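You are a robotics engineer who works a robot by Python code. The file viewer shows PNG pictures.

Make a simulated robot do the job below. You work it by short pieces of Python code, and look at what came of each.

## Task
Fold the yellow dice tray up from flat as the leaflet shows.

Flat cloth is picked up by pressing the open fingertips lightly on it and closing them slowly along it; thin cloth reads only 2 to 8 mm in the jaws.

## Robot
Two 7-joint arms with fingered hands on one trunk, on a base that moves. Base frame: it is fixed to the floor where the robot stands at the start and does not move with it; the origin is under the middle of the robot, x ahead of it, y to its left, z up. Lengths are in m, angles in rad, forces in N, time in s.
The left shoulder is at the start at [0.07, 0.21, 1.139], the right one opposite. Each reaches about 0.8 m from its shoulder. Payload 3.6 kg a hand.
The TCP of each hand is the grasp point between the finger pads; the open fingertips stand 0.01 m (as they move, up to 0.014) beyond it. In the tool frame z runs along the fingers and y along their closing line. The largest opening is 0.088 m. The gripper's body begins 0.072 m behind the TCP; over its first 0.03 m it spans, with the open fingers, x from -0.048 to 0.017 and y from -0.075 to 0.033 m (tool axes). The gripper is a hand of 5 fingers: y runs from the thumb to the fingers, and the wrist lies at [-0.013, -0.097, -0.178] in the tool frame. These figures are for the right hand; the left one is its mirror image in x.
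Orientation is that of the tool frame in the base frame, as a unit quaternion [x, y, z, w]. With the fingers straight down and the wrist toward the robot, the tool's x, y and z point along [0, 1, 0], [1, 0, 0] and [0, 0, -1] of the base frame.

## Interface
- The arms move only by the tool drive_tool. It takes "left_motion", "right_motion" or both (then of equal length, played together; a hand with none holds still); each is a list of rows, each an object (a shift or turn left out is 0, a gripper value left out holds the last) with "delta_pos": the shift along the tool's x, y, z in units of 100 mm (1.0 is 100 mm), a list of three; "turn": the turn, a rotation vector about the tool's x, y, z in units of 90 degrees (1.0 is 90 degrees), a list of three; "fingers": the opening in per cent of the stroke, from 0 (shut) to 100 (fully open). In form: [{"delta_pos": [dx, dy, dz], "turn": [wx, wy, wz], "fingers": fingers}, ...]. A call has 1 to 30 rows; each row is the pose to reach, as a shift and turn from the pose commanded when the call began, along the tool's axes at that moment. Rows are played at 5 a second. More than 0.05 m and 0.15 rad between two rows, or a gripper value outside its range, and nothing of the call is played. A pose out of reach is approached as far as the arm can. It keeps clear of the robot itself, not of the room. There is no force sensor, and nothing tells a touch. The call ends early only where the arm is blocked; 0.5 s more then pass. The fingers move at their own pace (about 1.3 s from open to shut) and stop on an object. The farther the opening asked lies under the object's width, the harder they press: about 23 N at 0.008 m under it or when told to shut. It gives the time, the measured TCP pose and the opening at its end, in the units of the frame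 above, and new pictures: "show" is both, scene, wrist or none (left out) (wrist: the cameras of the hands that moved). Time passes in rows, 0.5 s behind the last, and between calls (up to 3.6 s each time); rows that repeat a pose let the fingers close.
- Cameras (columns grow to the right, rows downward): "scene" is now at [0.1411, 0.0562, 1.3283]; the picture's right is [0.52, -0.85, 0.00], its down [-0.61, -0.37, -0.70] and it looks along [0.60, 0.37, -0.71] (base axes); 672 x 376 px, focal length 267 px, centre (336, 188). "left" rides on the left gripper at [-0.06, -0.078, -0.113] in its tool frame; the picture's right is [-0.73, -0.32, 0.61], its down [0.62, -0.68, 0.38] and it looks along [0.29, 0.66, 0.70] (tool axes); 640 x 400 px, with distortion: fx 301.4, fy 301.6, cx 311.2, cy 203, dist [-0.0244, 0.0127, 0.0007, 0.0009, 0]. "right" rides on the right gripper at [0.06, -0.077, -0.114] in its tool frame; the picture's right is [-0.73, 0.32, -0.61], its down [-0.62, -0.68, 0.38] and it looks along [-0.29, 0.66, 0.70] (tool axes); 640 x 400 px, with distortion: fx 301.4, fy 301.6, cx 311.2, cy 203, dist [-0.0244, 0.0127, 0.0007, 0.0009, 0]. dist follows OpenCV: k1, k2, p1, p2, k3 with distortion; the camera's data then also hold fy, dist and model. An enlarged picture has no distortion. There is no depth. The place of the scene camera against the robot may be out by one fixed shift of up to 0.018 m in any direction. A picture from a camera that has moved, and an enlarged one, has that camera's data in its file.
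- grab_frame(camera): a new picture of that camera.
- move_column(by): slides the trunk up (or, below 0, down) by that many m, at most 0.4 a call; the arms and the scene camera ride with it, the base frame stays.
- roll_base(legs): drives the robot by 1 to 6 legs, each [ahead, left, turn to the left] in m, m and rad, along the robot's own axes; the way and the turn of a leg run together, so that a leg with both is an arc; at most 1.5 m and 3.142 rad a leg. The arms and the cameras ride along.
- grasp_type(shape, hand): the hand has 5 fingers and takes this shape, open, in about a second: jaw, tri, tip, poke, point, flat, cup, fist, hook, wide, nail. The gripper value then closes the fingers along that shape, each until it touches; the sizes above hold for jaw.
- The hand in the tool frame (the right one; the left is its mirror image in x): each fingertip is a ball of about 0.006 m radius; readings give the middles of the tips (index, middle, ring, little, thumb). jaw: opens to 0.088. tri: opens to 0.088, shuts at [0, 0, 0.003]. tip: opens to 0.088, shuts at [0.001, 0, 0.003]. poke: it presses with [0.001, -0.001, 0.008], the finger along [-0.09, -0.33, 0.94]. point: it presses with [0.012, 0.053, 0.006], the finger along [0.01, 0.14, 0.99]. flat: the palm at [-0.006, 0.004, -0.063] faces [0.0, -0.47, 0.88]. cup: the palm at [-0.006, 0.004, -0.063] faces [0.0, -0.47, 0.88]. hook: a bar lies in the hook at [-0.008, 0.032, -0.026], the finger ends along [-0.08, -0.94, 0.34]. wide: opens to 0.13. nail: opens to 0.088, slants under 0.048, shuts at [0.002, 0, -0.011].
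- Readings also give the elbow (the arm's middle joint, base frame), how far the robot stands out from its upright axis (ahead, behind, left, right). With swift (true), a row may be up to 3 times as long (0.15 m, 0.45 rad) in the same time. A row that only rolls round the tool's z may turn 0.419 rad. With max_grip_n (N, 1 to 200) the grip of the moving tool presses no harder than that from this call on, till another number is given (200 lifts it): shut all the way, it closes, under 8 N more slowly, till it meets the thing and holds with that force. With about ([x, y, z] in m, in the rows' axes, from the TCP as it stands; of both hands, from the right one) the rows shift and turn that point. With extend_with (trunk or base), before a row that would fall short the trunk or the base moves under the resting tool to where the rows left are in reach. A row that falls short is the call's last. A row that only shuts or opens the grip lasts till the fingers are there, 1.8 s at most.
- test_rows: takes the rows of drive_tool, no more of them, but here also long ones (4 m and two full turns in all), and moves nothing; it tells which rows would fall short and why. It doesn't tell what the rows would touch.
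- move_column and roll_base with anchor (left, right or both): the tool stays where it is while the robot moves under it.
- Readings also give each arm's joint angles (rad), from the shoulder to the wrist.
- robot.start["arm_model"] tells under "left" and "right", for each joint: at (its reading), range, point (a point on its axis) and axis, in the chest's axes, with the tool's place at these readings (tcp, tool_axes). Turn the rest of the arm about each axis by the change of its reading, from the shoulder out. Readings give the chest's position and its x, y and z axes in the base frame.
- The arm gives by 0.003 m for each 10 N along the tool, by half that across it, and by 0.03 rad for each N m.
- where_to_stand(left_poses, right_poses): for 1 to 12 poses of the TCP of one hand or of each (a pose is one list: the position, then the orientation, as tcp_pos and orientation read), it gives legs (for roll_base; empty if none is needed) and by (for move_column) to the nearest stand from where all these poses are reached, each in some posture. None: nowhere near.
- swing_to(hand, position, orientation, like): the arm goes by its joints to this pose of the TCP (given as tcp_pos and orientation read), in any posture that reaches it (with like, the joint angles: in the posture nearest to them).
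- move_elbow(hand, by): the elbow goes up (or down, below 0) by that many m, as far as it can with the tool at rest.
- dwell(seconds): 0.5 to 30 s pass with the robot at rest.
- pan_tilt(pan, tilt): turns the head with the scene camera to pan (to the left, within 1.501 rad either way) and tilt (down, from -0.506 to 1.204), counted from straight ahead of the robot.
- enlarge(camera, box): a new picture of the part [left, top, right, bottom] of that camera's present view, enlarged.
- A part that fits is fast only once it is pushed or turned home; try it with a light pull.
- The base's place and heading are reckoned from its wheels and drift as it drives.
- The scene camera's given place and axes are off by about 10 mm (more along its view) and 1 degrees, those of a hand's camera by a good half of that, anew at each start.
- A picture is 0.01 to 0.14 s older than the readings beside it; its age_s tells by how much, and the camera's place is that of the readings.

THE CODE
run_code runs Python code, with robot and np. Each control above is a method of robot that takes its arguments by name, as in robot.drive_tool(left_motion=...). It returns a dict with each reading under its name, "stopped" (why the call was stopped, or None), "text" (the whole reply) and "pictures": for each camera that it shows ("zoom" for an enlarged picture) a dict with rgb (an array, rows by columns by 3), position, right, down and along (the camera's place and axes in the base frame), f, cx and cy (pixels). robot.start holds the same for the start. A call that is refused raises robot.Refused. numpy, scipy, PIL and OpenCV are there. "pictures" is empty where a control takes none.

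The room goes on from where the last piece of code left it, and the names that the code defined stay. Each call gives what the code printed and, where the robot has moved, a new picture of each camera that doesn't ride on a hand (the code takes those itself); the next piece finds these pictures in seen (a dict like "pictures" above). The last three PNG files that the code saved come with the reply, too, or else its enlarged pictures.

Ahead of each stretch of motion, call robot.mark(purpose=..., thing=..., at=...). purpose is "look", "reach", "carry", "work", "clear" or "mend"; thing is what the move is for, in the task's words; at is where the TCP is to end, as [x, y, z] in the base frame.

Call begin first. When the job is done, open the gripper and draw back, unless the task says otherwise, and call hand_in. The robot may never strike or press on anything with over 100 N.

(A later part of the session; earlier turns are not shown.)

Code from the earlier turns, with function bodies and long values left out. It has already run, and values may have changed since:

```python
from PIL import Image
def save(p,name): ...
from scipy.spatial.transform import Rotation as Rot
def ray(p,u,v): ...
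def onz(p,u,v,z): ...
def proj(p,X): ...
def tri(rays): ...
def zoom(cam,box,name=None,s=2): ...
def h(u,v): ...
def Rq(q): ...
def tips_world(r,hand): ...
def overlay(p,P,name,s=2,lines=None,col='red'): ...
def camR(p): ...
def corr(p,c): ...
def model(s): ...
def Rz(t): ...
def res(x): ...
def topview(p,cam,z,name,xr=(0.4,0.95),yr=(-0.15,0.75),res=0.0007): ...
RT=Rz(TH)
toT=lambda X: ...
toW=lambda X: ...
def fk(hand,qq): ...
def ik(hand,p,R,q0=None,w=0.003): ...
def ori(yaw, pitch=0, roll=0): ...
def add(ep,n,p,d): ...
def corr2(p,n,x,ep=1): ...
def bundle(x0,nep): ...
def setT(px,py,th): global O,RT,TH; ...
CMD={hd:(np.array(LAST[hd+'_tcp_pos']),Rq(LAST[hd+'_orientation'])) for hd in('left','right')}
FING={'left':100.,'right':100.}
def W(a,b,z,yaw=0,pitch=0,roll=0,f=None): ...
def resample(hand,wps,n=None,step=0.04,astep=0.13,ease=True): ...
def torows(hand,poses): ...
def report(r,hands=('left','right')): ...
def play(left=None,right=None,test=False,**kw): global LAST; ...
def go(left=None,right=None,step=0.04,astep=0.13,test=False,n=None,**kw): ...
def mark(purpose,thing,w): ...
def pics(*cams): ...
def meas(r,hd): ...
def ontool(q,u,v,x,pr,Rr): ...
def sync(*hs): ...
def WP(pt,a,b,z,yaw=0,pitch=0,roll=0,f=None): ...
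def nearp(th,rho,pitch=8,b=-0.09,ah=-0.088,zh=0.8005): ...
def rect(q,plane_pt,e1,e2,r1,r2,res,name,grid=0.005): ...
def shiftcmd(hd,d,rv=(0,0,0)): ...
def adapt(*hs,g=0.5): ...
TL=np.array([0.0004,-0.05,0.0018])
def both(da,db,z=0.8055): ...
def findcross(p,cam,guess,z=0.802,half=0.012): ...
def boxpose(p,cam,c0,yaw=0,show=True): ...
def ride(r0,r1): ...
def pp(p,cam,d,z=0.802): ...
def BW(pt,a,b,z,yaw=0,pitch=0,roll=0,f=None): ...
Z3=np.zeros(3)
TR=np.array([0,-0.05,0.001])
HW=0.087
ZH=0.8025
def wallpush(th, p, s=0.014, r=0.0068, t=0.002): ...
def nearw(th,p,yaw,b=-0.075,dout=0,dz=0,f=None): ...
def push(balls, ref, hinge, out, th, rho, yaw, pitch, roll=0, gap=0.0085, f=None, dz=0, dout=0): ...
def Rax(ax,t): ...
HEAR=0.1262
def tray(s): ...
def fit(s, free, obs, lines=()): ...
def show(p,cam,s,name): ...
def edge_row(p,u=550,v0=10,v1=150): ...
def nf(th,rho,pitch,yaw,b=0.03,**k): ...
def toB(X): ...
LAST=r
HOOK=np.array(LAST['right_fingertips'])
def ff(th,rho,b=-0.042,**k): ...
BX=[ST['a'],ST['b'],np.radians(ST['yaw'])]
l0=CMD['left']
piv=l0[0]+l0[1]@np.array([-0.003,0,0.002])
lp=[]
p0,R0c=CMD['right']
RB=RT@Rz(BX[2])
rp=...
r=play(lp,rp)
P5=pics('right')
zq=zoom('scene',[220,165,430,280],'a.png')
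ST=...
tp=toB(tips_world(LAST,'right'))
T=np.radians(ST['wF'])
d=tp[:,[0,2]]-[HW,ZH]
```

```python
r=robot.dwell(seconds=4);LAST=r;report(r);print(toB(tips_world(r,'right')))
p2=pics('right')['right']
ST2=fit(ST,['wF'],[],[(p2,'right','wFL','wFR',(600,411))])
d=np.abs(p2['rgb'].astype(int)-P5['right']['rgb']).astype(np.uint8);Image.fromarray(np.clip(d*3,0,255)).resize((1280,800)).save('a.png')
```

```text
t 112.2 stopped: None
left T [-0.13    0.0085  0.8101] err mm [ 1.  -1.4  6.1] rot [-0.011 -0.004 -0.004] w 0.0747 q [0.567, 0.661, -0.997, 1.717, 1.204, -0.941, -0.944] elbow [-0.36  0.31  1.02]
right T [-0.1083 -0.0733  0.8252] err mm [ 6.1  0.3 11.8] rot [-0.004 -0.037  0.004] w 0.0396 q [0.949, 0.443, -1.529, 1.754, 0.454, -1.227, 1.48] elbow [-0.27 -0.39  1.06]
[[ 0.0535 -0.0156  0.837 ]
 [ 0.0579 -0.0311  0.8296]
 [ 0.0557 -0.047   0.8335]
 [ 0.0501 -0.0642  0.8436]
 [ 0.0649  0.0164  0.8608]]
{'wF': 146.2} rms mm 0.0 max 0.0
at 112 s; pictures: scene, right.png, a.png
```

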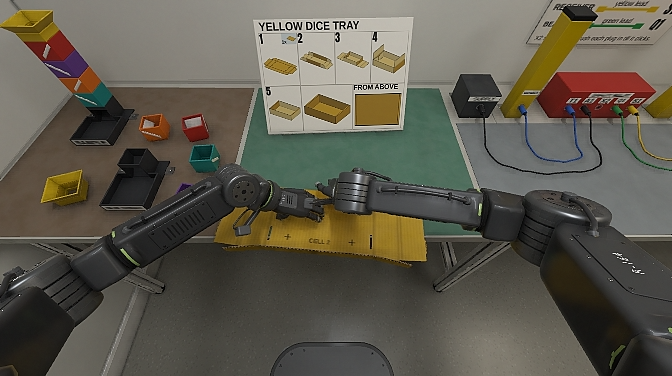

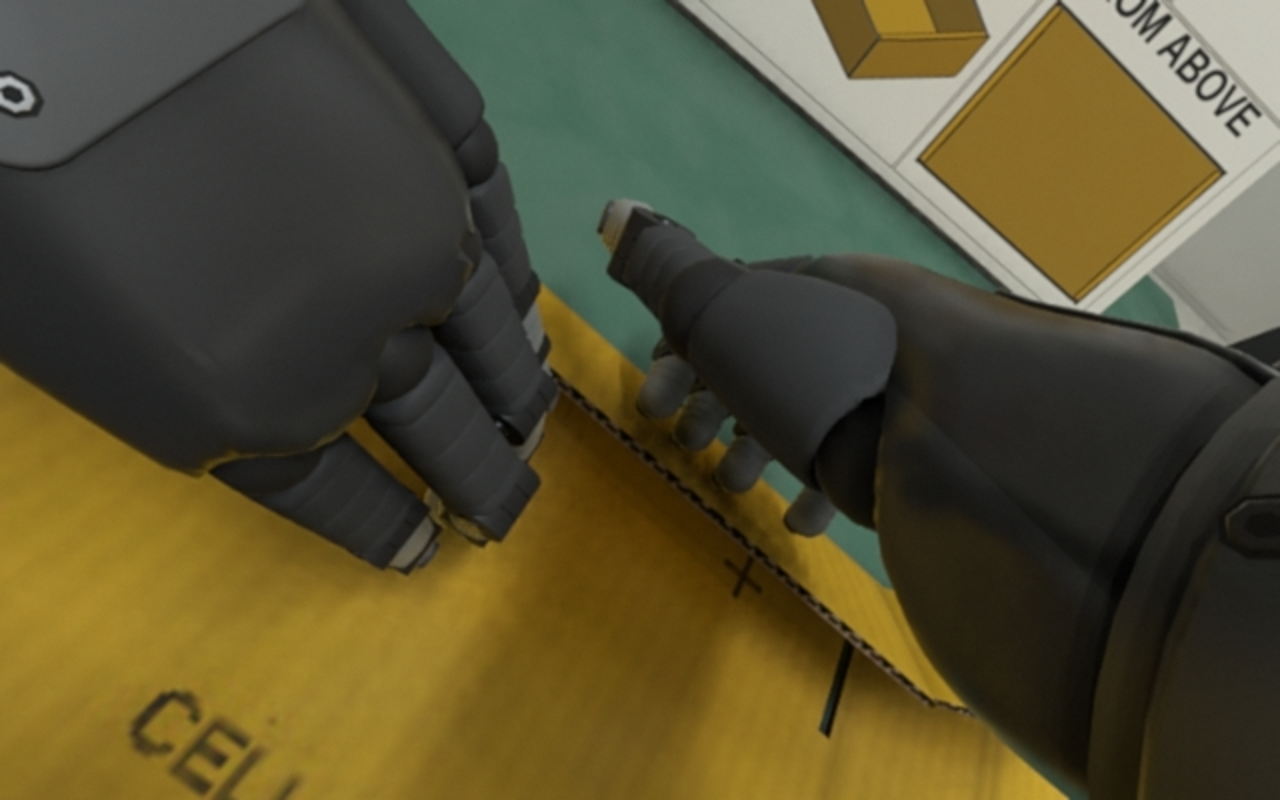

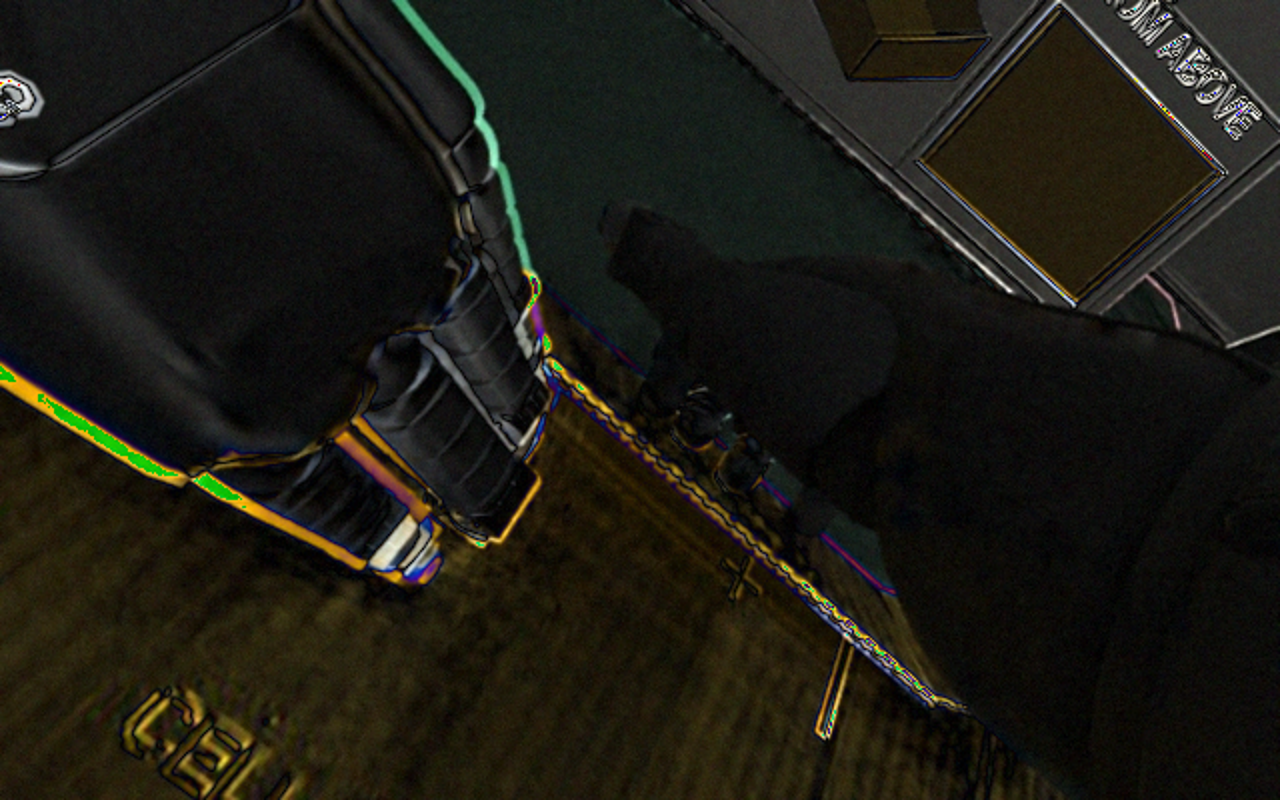

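```python
back=[ff(th,0.038,-0.033) for th in(150,132,114,96,80,66)]
lp=[BW(Z3,-0.006,0.053,z,-84.6,0,k) for z,k in((0.8045,9),(0.805,6),(0.8055,3),(0.806,0),(0.8065,0),(0.8065,0))]
print(toT(lp[0][0]),toT(CMD['left'][0]),Rot.from_matrix(lp[0][1].T@CMD['left'][1]).as_rotvec())
l0=CMD['left'];piv=l0[0]+l0[1]@np.array([-0.003,0,0.002]);lp=[]
for k,dz in((-2,0),(-5,0.0005),(-8,0.001),(-11,0.002),(-11,0.0025),(-11,0.003)):
    R=l0[1]@Rot.from_euler('y',k,degrees=True).as_matrix();lp.append((piv-R@np.array([-0.003,0,0.002])+[0,0,dz],R,None))
mark('clear','far long wall of the dice tray',back[-1])
r=play(lp,back);print(toB(tips_world(r,'right')))
P5=pics('right','left');zq=zoom('scene',[220,165,430,280],'a.png')
```

```text
[-0.1321  0.0072  0.8045] [-0.1311  0.0099  0.804 ] [-0.0024  0.0349  0.0136]
t 115.2 stopped: None
left T [-0.1296  0.0092  0.8108] err mm [ 1.1 -0.7  4.3] rot [-0.015 -0.006 -0.004] w 0.0856 q [0.635, 0.606, -0.991, 1.587, 1.365, -1.091, -0.962] elbow [-0.34  0.29  1.02]
right T [-0.0454 -0.0795  0.8344] err mm [0.5 1.  1.8] rot [-0.001 -0.002  0.003] w 0.0397 q [1.007, 0.415, -1.417, 1.468, 0.81, -1.042, 1.244] elbow [-0.26 -0.38  1.08]
NOTE ["left joints allow a turn about the tool's z of: [1.745, -1.92]", "right joints allow a turn about the tool's z of: [1.396, -1.745]"]
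[[ 0.1187 -0.0182  0.8422]
 [ 0.1211 -0.0328  0.8324]
 [ 0.118  -0.0487  0.8332]
 [ 0.1139 -0.0671  0.8435]
 [ 0.1356  0.0102  0.8673]]
at 115 s; pictures: scene, right.png, left.png, a.png
```

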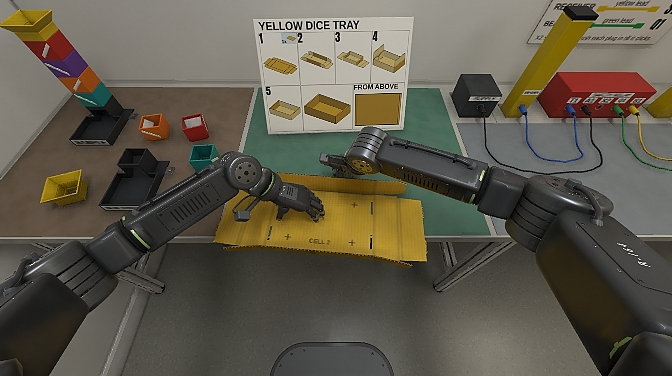

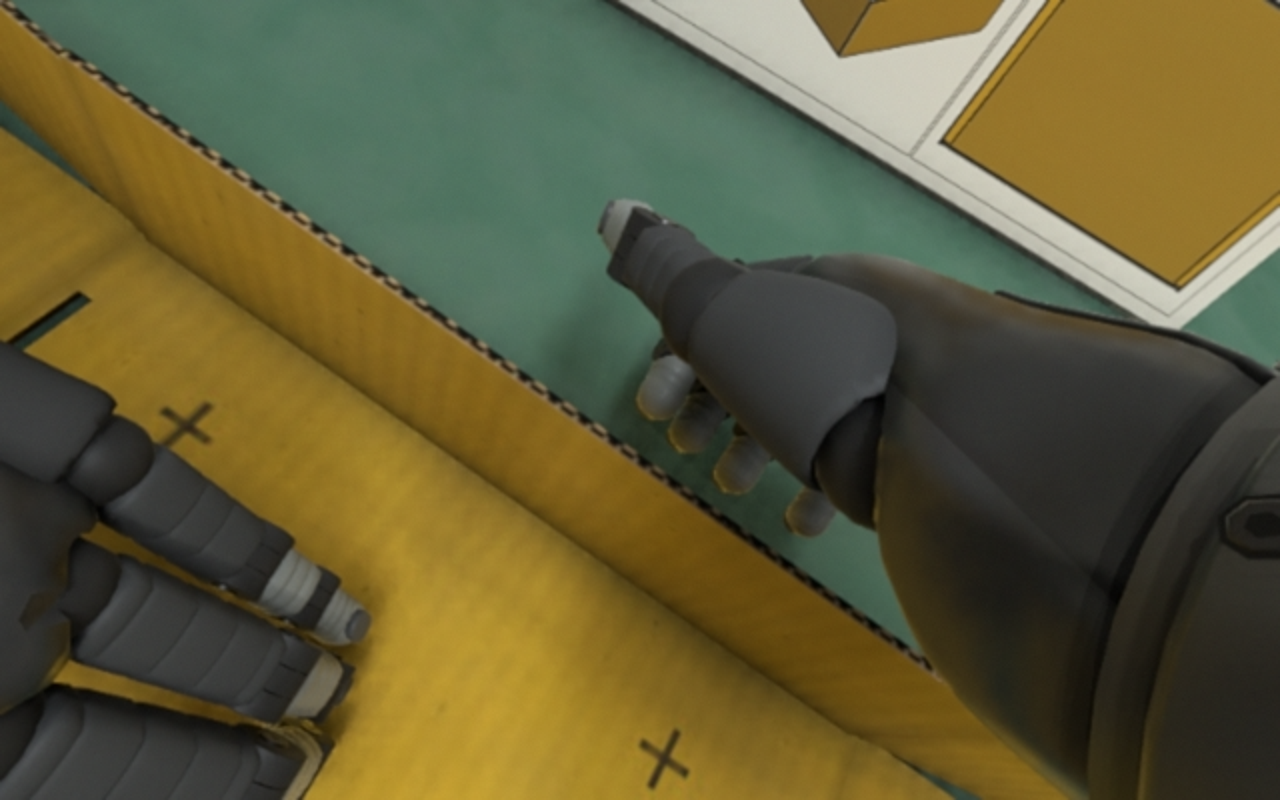

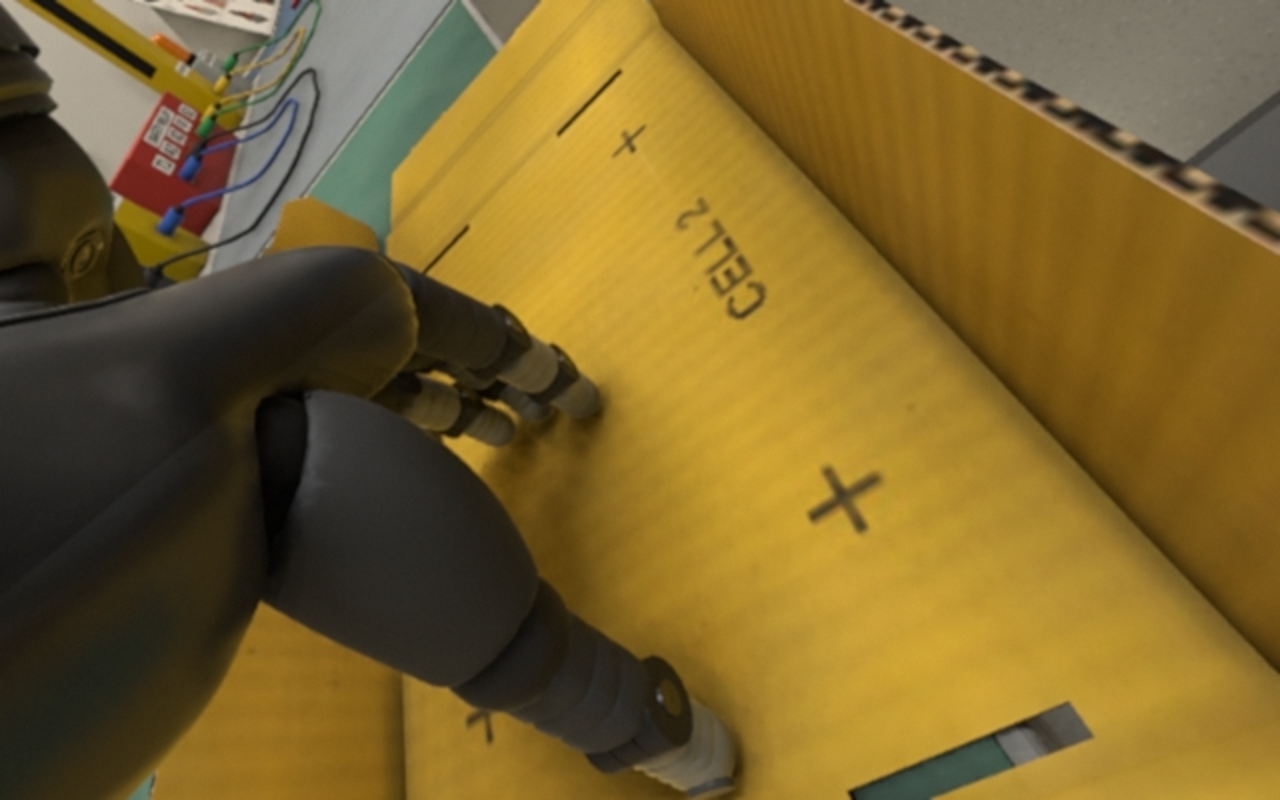

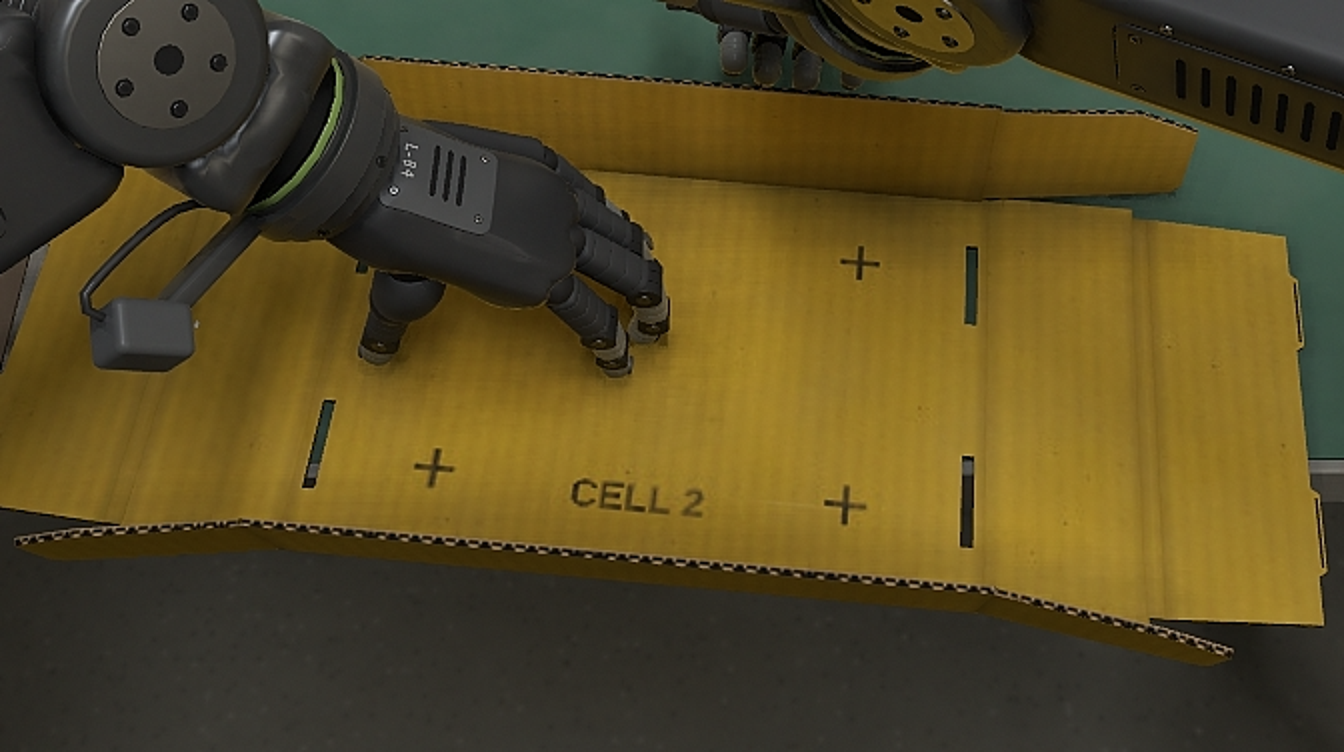

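```python
ST.update(wF=85,eFR=-7,eFL=-7)
ST=fit(ST,['a','b','z','yaw','wN','wF','eFR','eNR','eNL'],[(zq,'scene',dict(cFR=(859,263),cNL=(434,467),cNR=(845,504),tNL=(14,540),tNR=(1233,651),eNR=(1324,625),eFR=(1287,236),wFR=(1003,109),tFR=(1199,131),wNL=(243,521),wNR=(993,589))),(P5['right'],'right',dict(cFR=(664,759),cFL=(186,425))),(P5['left'],'left',dict(cNL=(845,499),cNR=(629,141)))],[(P5['right'],'right','wFL','wFR',(590,428)),(P5['right'],'right','wFL','wFR',(300,229)),(P5['left'],'left','wNL','wNR',(1000,93))])
BX=[ST['a'],ST['b'],np.radians(ST['yaw'])]
zq=zoom('scene',[210,165,440,280]);show(zq,'scene',ST,'a.png')
```

```text
{'a': -0.131, 'b': -0.0463, 'z': 0.8017, 'yaw': -5.5, 'wN': 78.3, 'wF': 84.9, 'eFR': -8.7, 'eNR': -7.7, 'eNL': -7.7} rms mm 0.79 max 2.1
at 115 s; pictures: a.png
```

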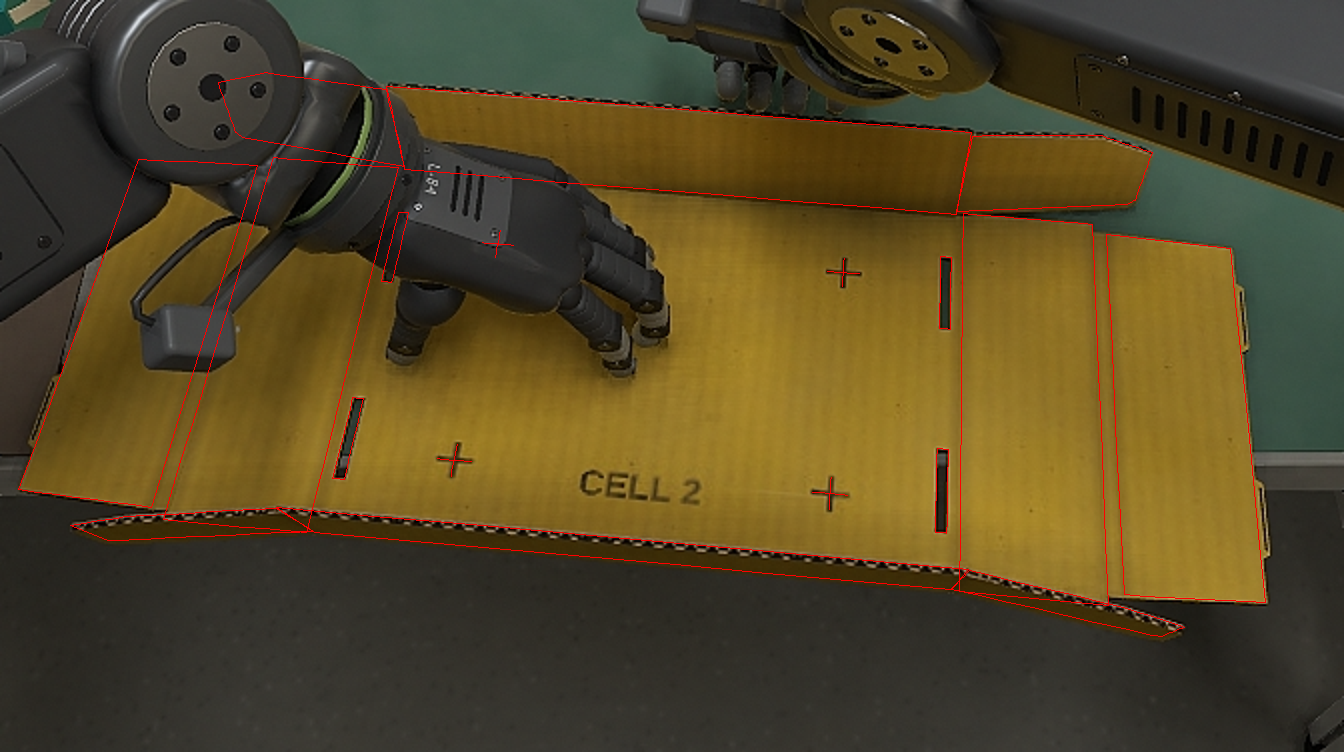

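```python
adapt('right',g=0.7)
def ear(k,l,phi,r=0.058,z=0.024,yaw=22,pitch=34,wall=86,gap=0.0095,dz=0,f=None):
    sa=1 if k=='F' else -1;sb=1 if l=='L' else -1;t=np.radians(phi)
    hg=np.array([sa*(HW+z/np.tan(np.radians(wall))),sb*HEAR]);d=np.array([-sa*np.sin(t),sb*np.cos(t)]);m=np.array([sa*np.cos(t),sb*np.sin(t)])
    c=hg+r*d+gap*m
    return BW(TL if l=='L' else TR,c[0],c[1],ZH+z+dz,-sb*yaw,pitch,0,f)
hov=[BW(HOOK[1],0.135,-0.07,0.885,12,0,8),ear('F','R',-25,dz=0.055)]
arc=[ear('F','R',-25,dz=0.03),ear('F','R',-22,dz=0.008)]+[ear('F','R',p) for p in(-12,5,25,45,65,85,103,119,132,142)]
t=play(right=resample('right',hov,resample('right',hov))+arc,test=True)
print(toB(hov[-1][0]+HOOK@hov[-1][1].T))
```

```text
every row is in reach
right fingertips at the last pose, as now bent (base frame): [[0.636, 0.164, 0.883], [0.649, 0.153, 0.88], [0.65, 0.137, 0.881], [0.646, 0.117, 0.887], [0.618, 0.193, 0.907]]
[[ 0.172  -0.1475  0.9379]
 [ 0.1831 -0.1592  0.934 ]
 [ 0.1818 -0.1752  0.9358]
 [ 0.1744 -0.1956  0.9423]
 [ 0.1573 -0.116   0.9617]]
at 115 s; pictures: scene
```

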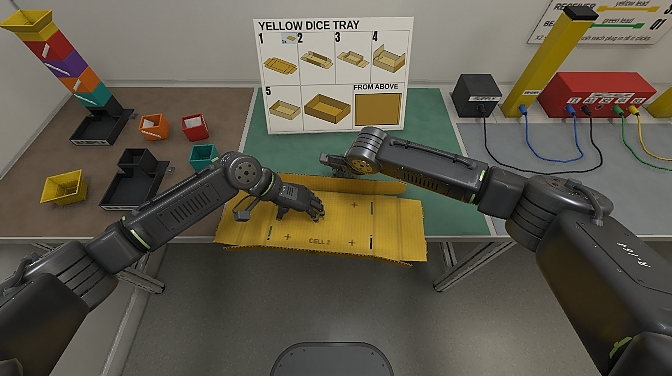

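```python
mark('reach','far right ear of the dice tray',hov[-1])
r=go(right=hov);adapt('right',g=0.7)
r=robot.grasp_type(shape='jaw',hand='right');LAST=r;FING['right']=100.;print(r['right_fingertips'])
mark('work','far right ear of the dice tray',arc[-1])
r=play(right=arc);print(toB(tips_world(r,'right')))
P5=pics('right','left');zq=zoom('scene',[290,160,450,280],'a.png')
```

```text
t 117.6 stopped: None
left T [-0.1293  0.0086  0.8108] err mm [ 1.3 -1.3  4.3] rot [-0.013 -0.005 -0.   ] w 0.0847 q [0.635, 0.604, -0.991, 1.585, 1.367, -1.093, -0.96] elbow [-0.34  0.29  1.02]
right T [ 0.0141 -0.2202  0.9108] err mm [1.3 0.1 0.5] rot [-0.004  0.003 -0.005] w 0.0397 q [0.843, 0.862, -1.346, 1.798, -0.276, -0.641, 1.497] elbow [-0.34 -0.49  1.08]
NOTE ["right joints allow a turn about the tool's z of: [1.047, -5.411]"]
[[0.0044, 0.0486, 0.0025], [-0.0091, 0.0485, 0.0035], [-0.0229, 0.0479, 0.001], [-0.0374, 0.0457, -0.0163], [0.0062, -0.0465, 0.0032]]
t 121.6 stopped: None
left T [-0.13    0.0083  0.811 ] err mm [ 0.6 -1.7  4.5] rot [-0.015 -0.008  0.002] w 0.0872 q [0.634, 0.604, -0.991, 1.583, 1.365, -1.087, -0.962] elbow [-0.34  0.29  1.02]
right T [-0.0562 -0.1245  0.8534] err mm [-1.4  0.5 -1.9] rot [-0.003 -0.004  0.003] w 0.0808 q [0.614, 0.644, -1.344, 1.831, -0.534, -0.862, 1.511] elbow [-0.36 -0.44  1.02]
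NOTE ["right joints allow a turn about the tool's z of: [1.396, -5.061]"]
[[ 0.1188 -0.0508  0.8786]
 [ 0.1256 -0.0629  0.879 ]
 [ 0.1288 -0.0761  0.8811]
 [ 0.1238 -0.0924  0.8938]
 [ 0.0415 -0.0841  0.8248]]
at 122 s; pictures: scene, right.png, left.png, a.png
```

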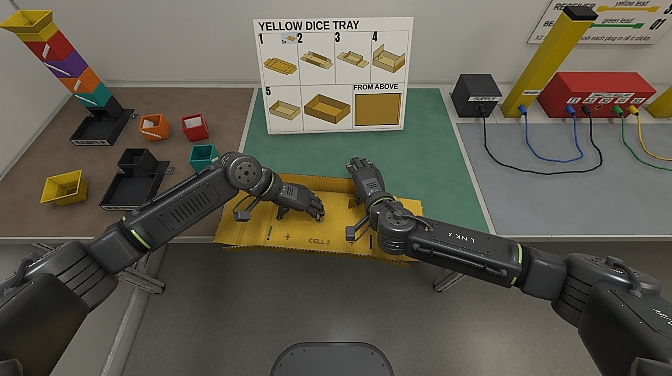

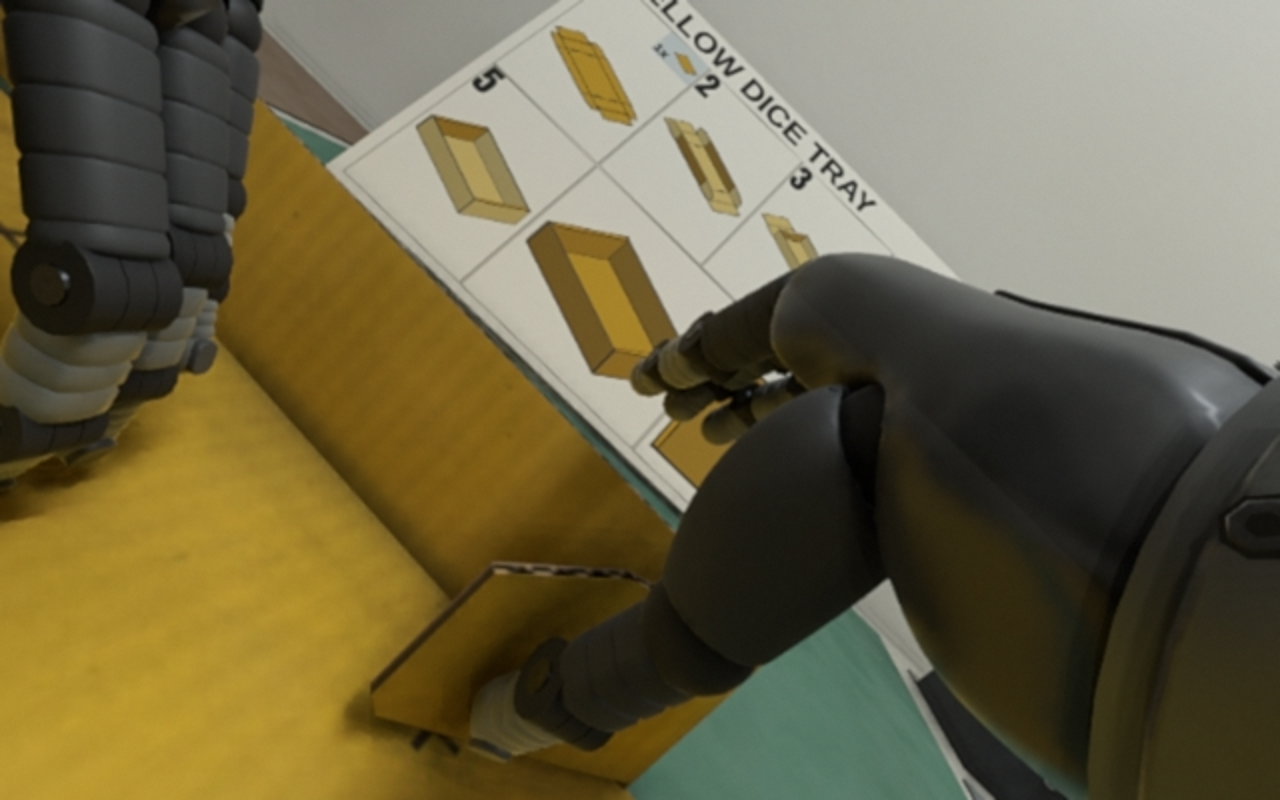

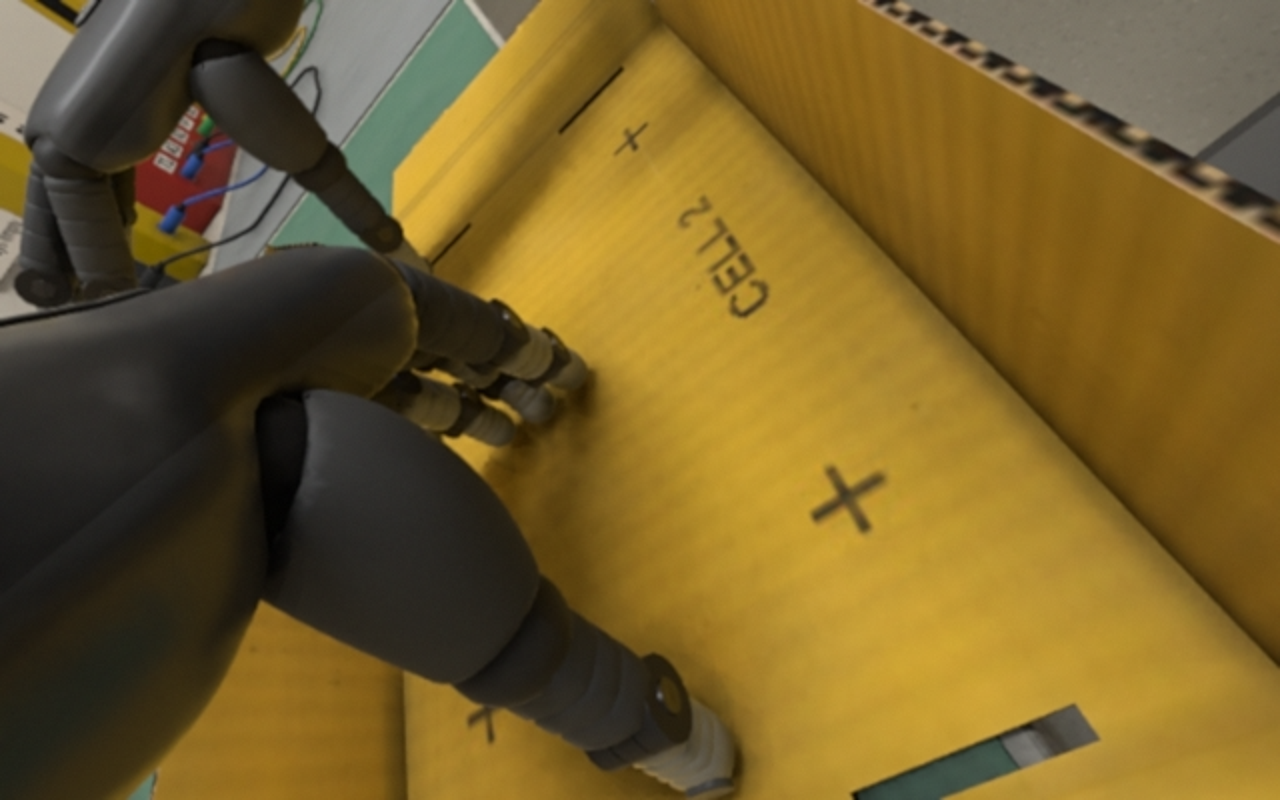

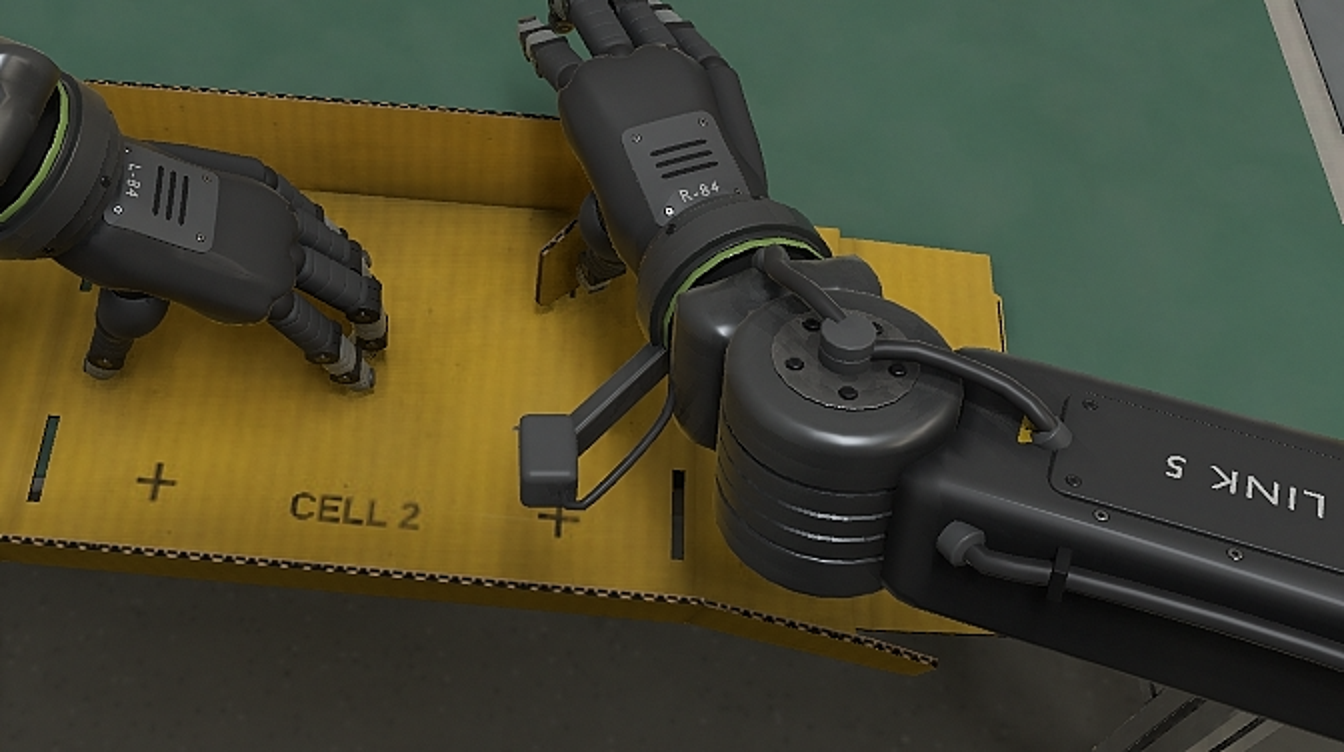

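```python
ST.update(eFR=140)
ST=fit(ST,['wF','eFR'],[(zq,'scene',dict(tFR=(538,252))),(P5['right'],'right',dict(tFR=(493,565),vFR=(371,690)))],[(zq,'scene','wFL','wFR',(400,105))])
def thumb(a,b,z=0.024,yaw=22,pitch=34): return BW(TR,a,b,ZH+z,yaw,pitch)
back=[ear('F','R',p) for p in(128,106,84,62)]+[thumb(0.02,-0.192),thumb(-0.02,-0.215),thumb(-0.062,-0.228),thumb(-0.1,-0.232),thumb(-0.128,-0.218),ear('N','R',-24,wall=78)]
t=play(right=back+[ear('N','R',p,wall=80) for p in(-10,8,26,45,65,85,103,119,132,142,148)],test=True)
if 'every row is in reach' in t['text']:
    mark('reach','near right ear of the dice tray',back[-1])
    r=play(right=back);print(toB(tips_world(r,'right')))
    P5=pics('right','left');zq=zoom('scene',[290,160,450,280],'a.png')
```

```text
{'wF': 85.1, 'eFR': 142.2} rms mm 1.04 max 2.2
every row is in reach
right fingertips at the last pose, as now bent (base frame): [[0.561, 0.166, 0.879], [0.569, 0.155, 0.881], [0.575, 0.142, 0.883], [0.572, 0.125, 0.895], [0.489, 0.124, 0.825]]
t 124.7 stopped: None
left T [-0.1305  0.0083  0.8117] err mm [ 0.1 -1.6  5.2] rot [-0.015 -0.008 -0.   ] w 0.0849 q [0.635, 0.602, -0.991, 1.58, 1.367, -1.089, -0.965] elbow [-0.34  0.29  1.02]
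right T [-0.2331 -0.1975  0.8525] err mm [-0.8 -0.2 -2.8] rot [-0.002 -0.005  0.003] w 0.0823 q [0.194, 1.021, -1.374, 2.279, -0.972, -1.021, 1.682] elbow [-0.47 -0.53  1.05]
NOTE ["right joints allow a turn about the tool's z of: [1.571, -1.745]"]
[[-0.0504 -0.1405  0.8778]
 [-0.0436 -0.1525  0.8781]
 [-0.0404 -0.1658  0.8803]
 [-0.0454 -0.182   0.893 ]
 [-0.1252 -0.1758  0.824 ]]
at 125 s; pictures: scene, right.png, left.png, a.png
```

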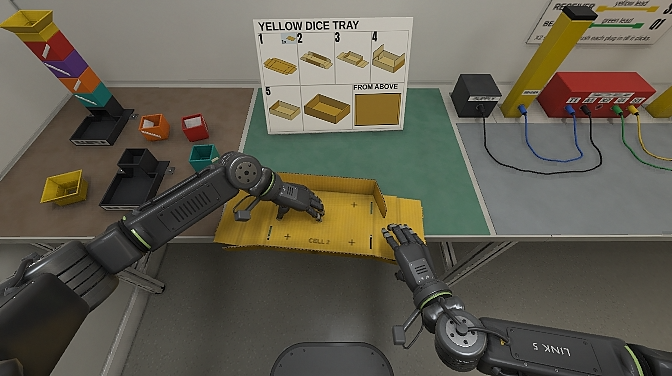

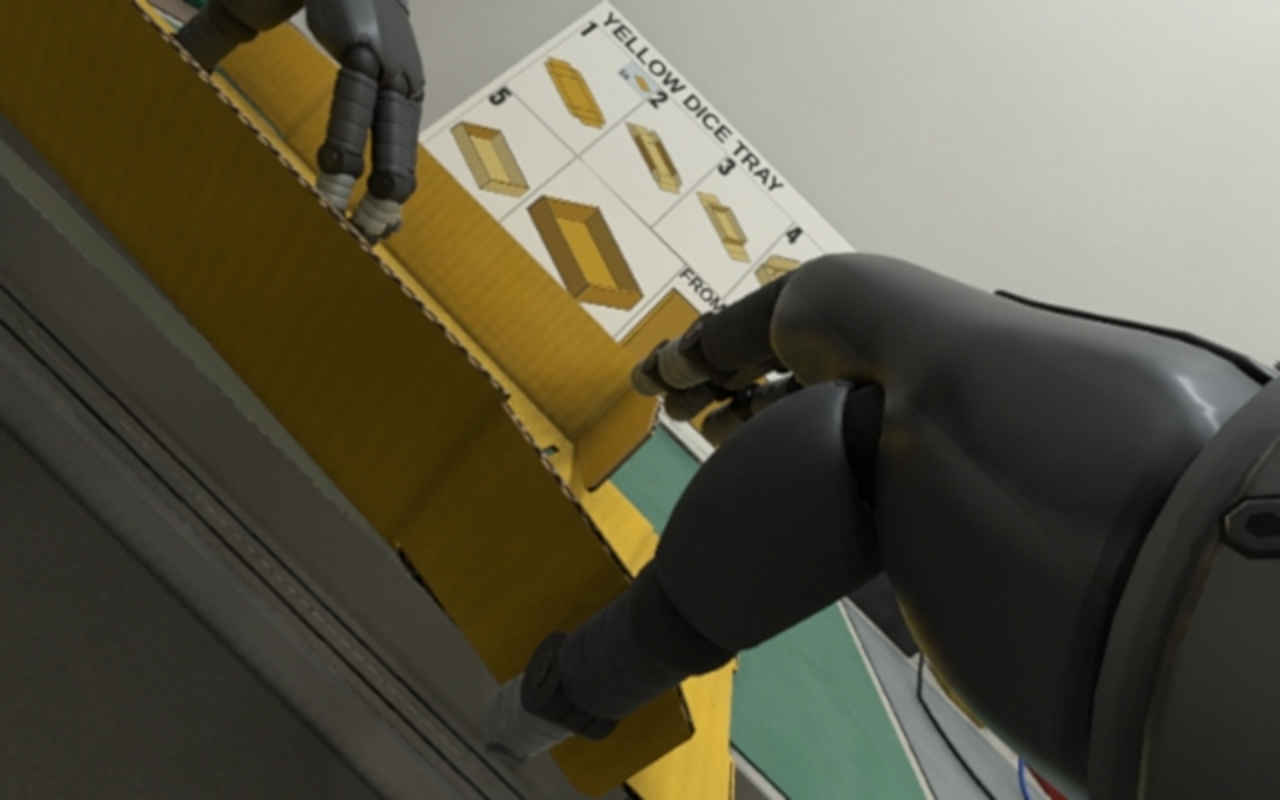

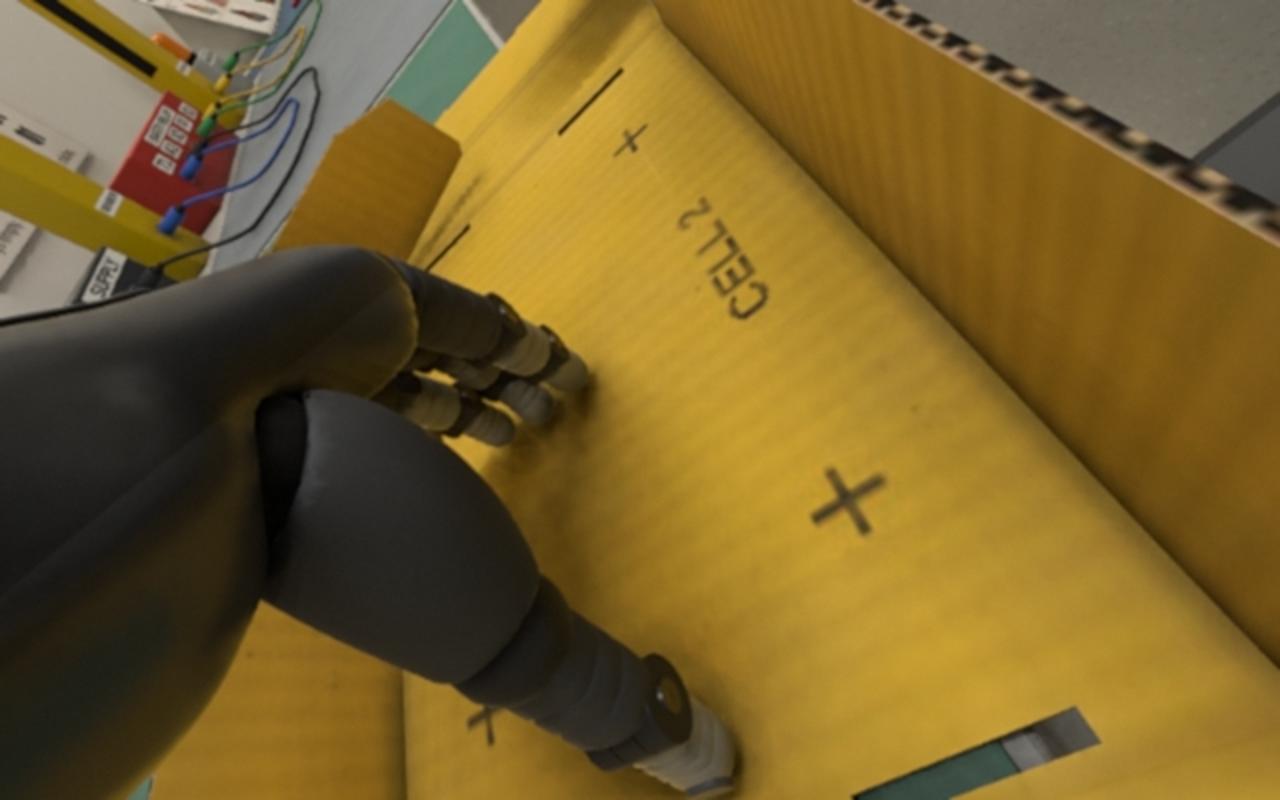

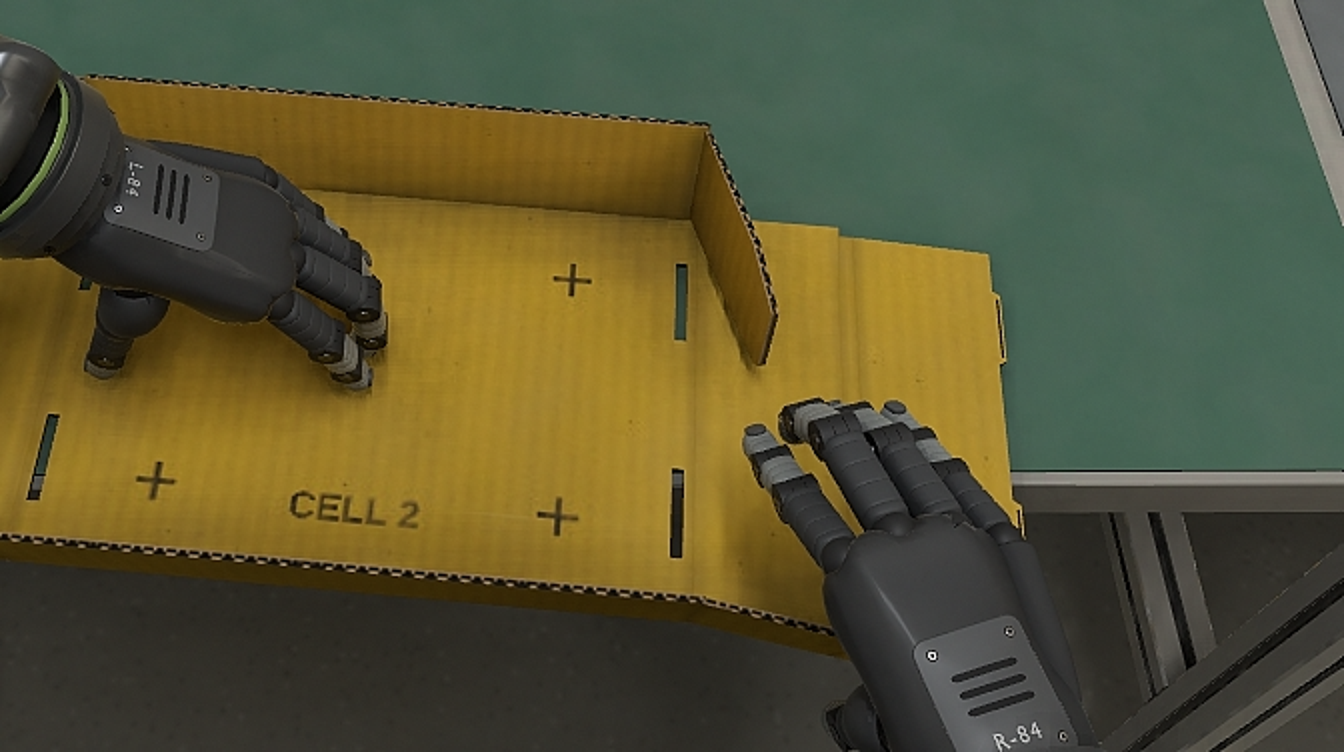

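```python
ST.update(eFR=70)
ST=fit(ST,['wF','eFR'],[(zq,'scene',dict(tFR=(775,316),vFR=(762,360),wFR=(708,125))),(P5['left'],'left',dict(tFR=(390,99),vFR=(458,143)))],[(zq,'scene','wFL','wFR',(400,101))])
adapt('right',g=0.7)
arc=[ear('N','R',p,wall=80) for p in(-10,8,26,45,65,85,103,119,132,142,149)]
mark('work','near right ear of the dice tray',arc[-1])
r=play(right=arc);print(toB(tips_world(r,'right')))
P5=pics('right','left');zq=zoom('scene',[290,160,450,280],'a.png')
```

```text
{'wF': 81.6, 'eFR': 71.5} rms mm 1.05 max 2.0
t 127.6 stopped: None
left T [-0.1302  0.0087  0.8114] err mm [ 0.4 -1.2  4.9] rot [-0.013 -0.01  -0.   ] w 0.0848 q [0.635, 0.602, -0.991, 1.581, 1.363, -1.087, -0.962] elbow [-0.34  0.29  1.02]
right T [-0.1531 -0.1096  0.8565] err mm [-0.6  0.9  1.2] rot [-0.002 -0.005  0.003] w 0.0806 q [0.403, 0.679, -1.351, 2.082, -0.696, -1.049, 1.454] elbow [-0.41 -0.45  1.  ]
NOTE ["right joints allow a turn about the tool's z of: [1.222, -1.92]"]
[[ 0.0208 -0.0453  0.8818]
 [ 0.0276 -0.0574  0.8821]
 [ 0.0308 -0.0706  0.8843]
 [ 0.0258 -0.0869  0.897 ]
 [-0.0522 -0.0792  0.8285]]
at 129 s; pictures: scene, right.png, left.png, a.png
```

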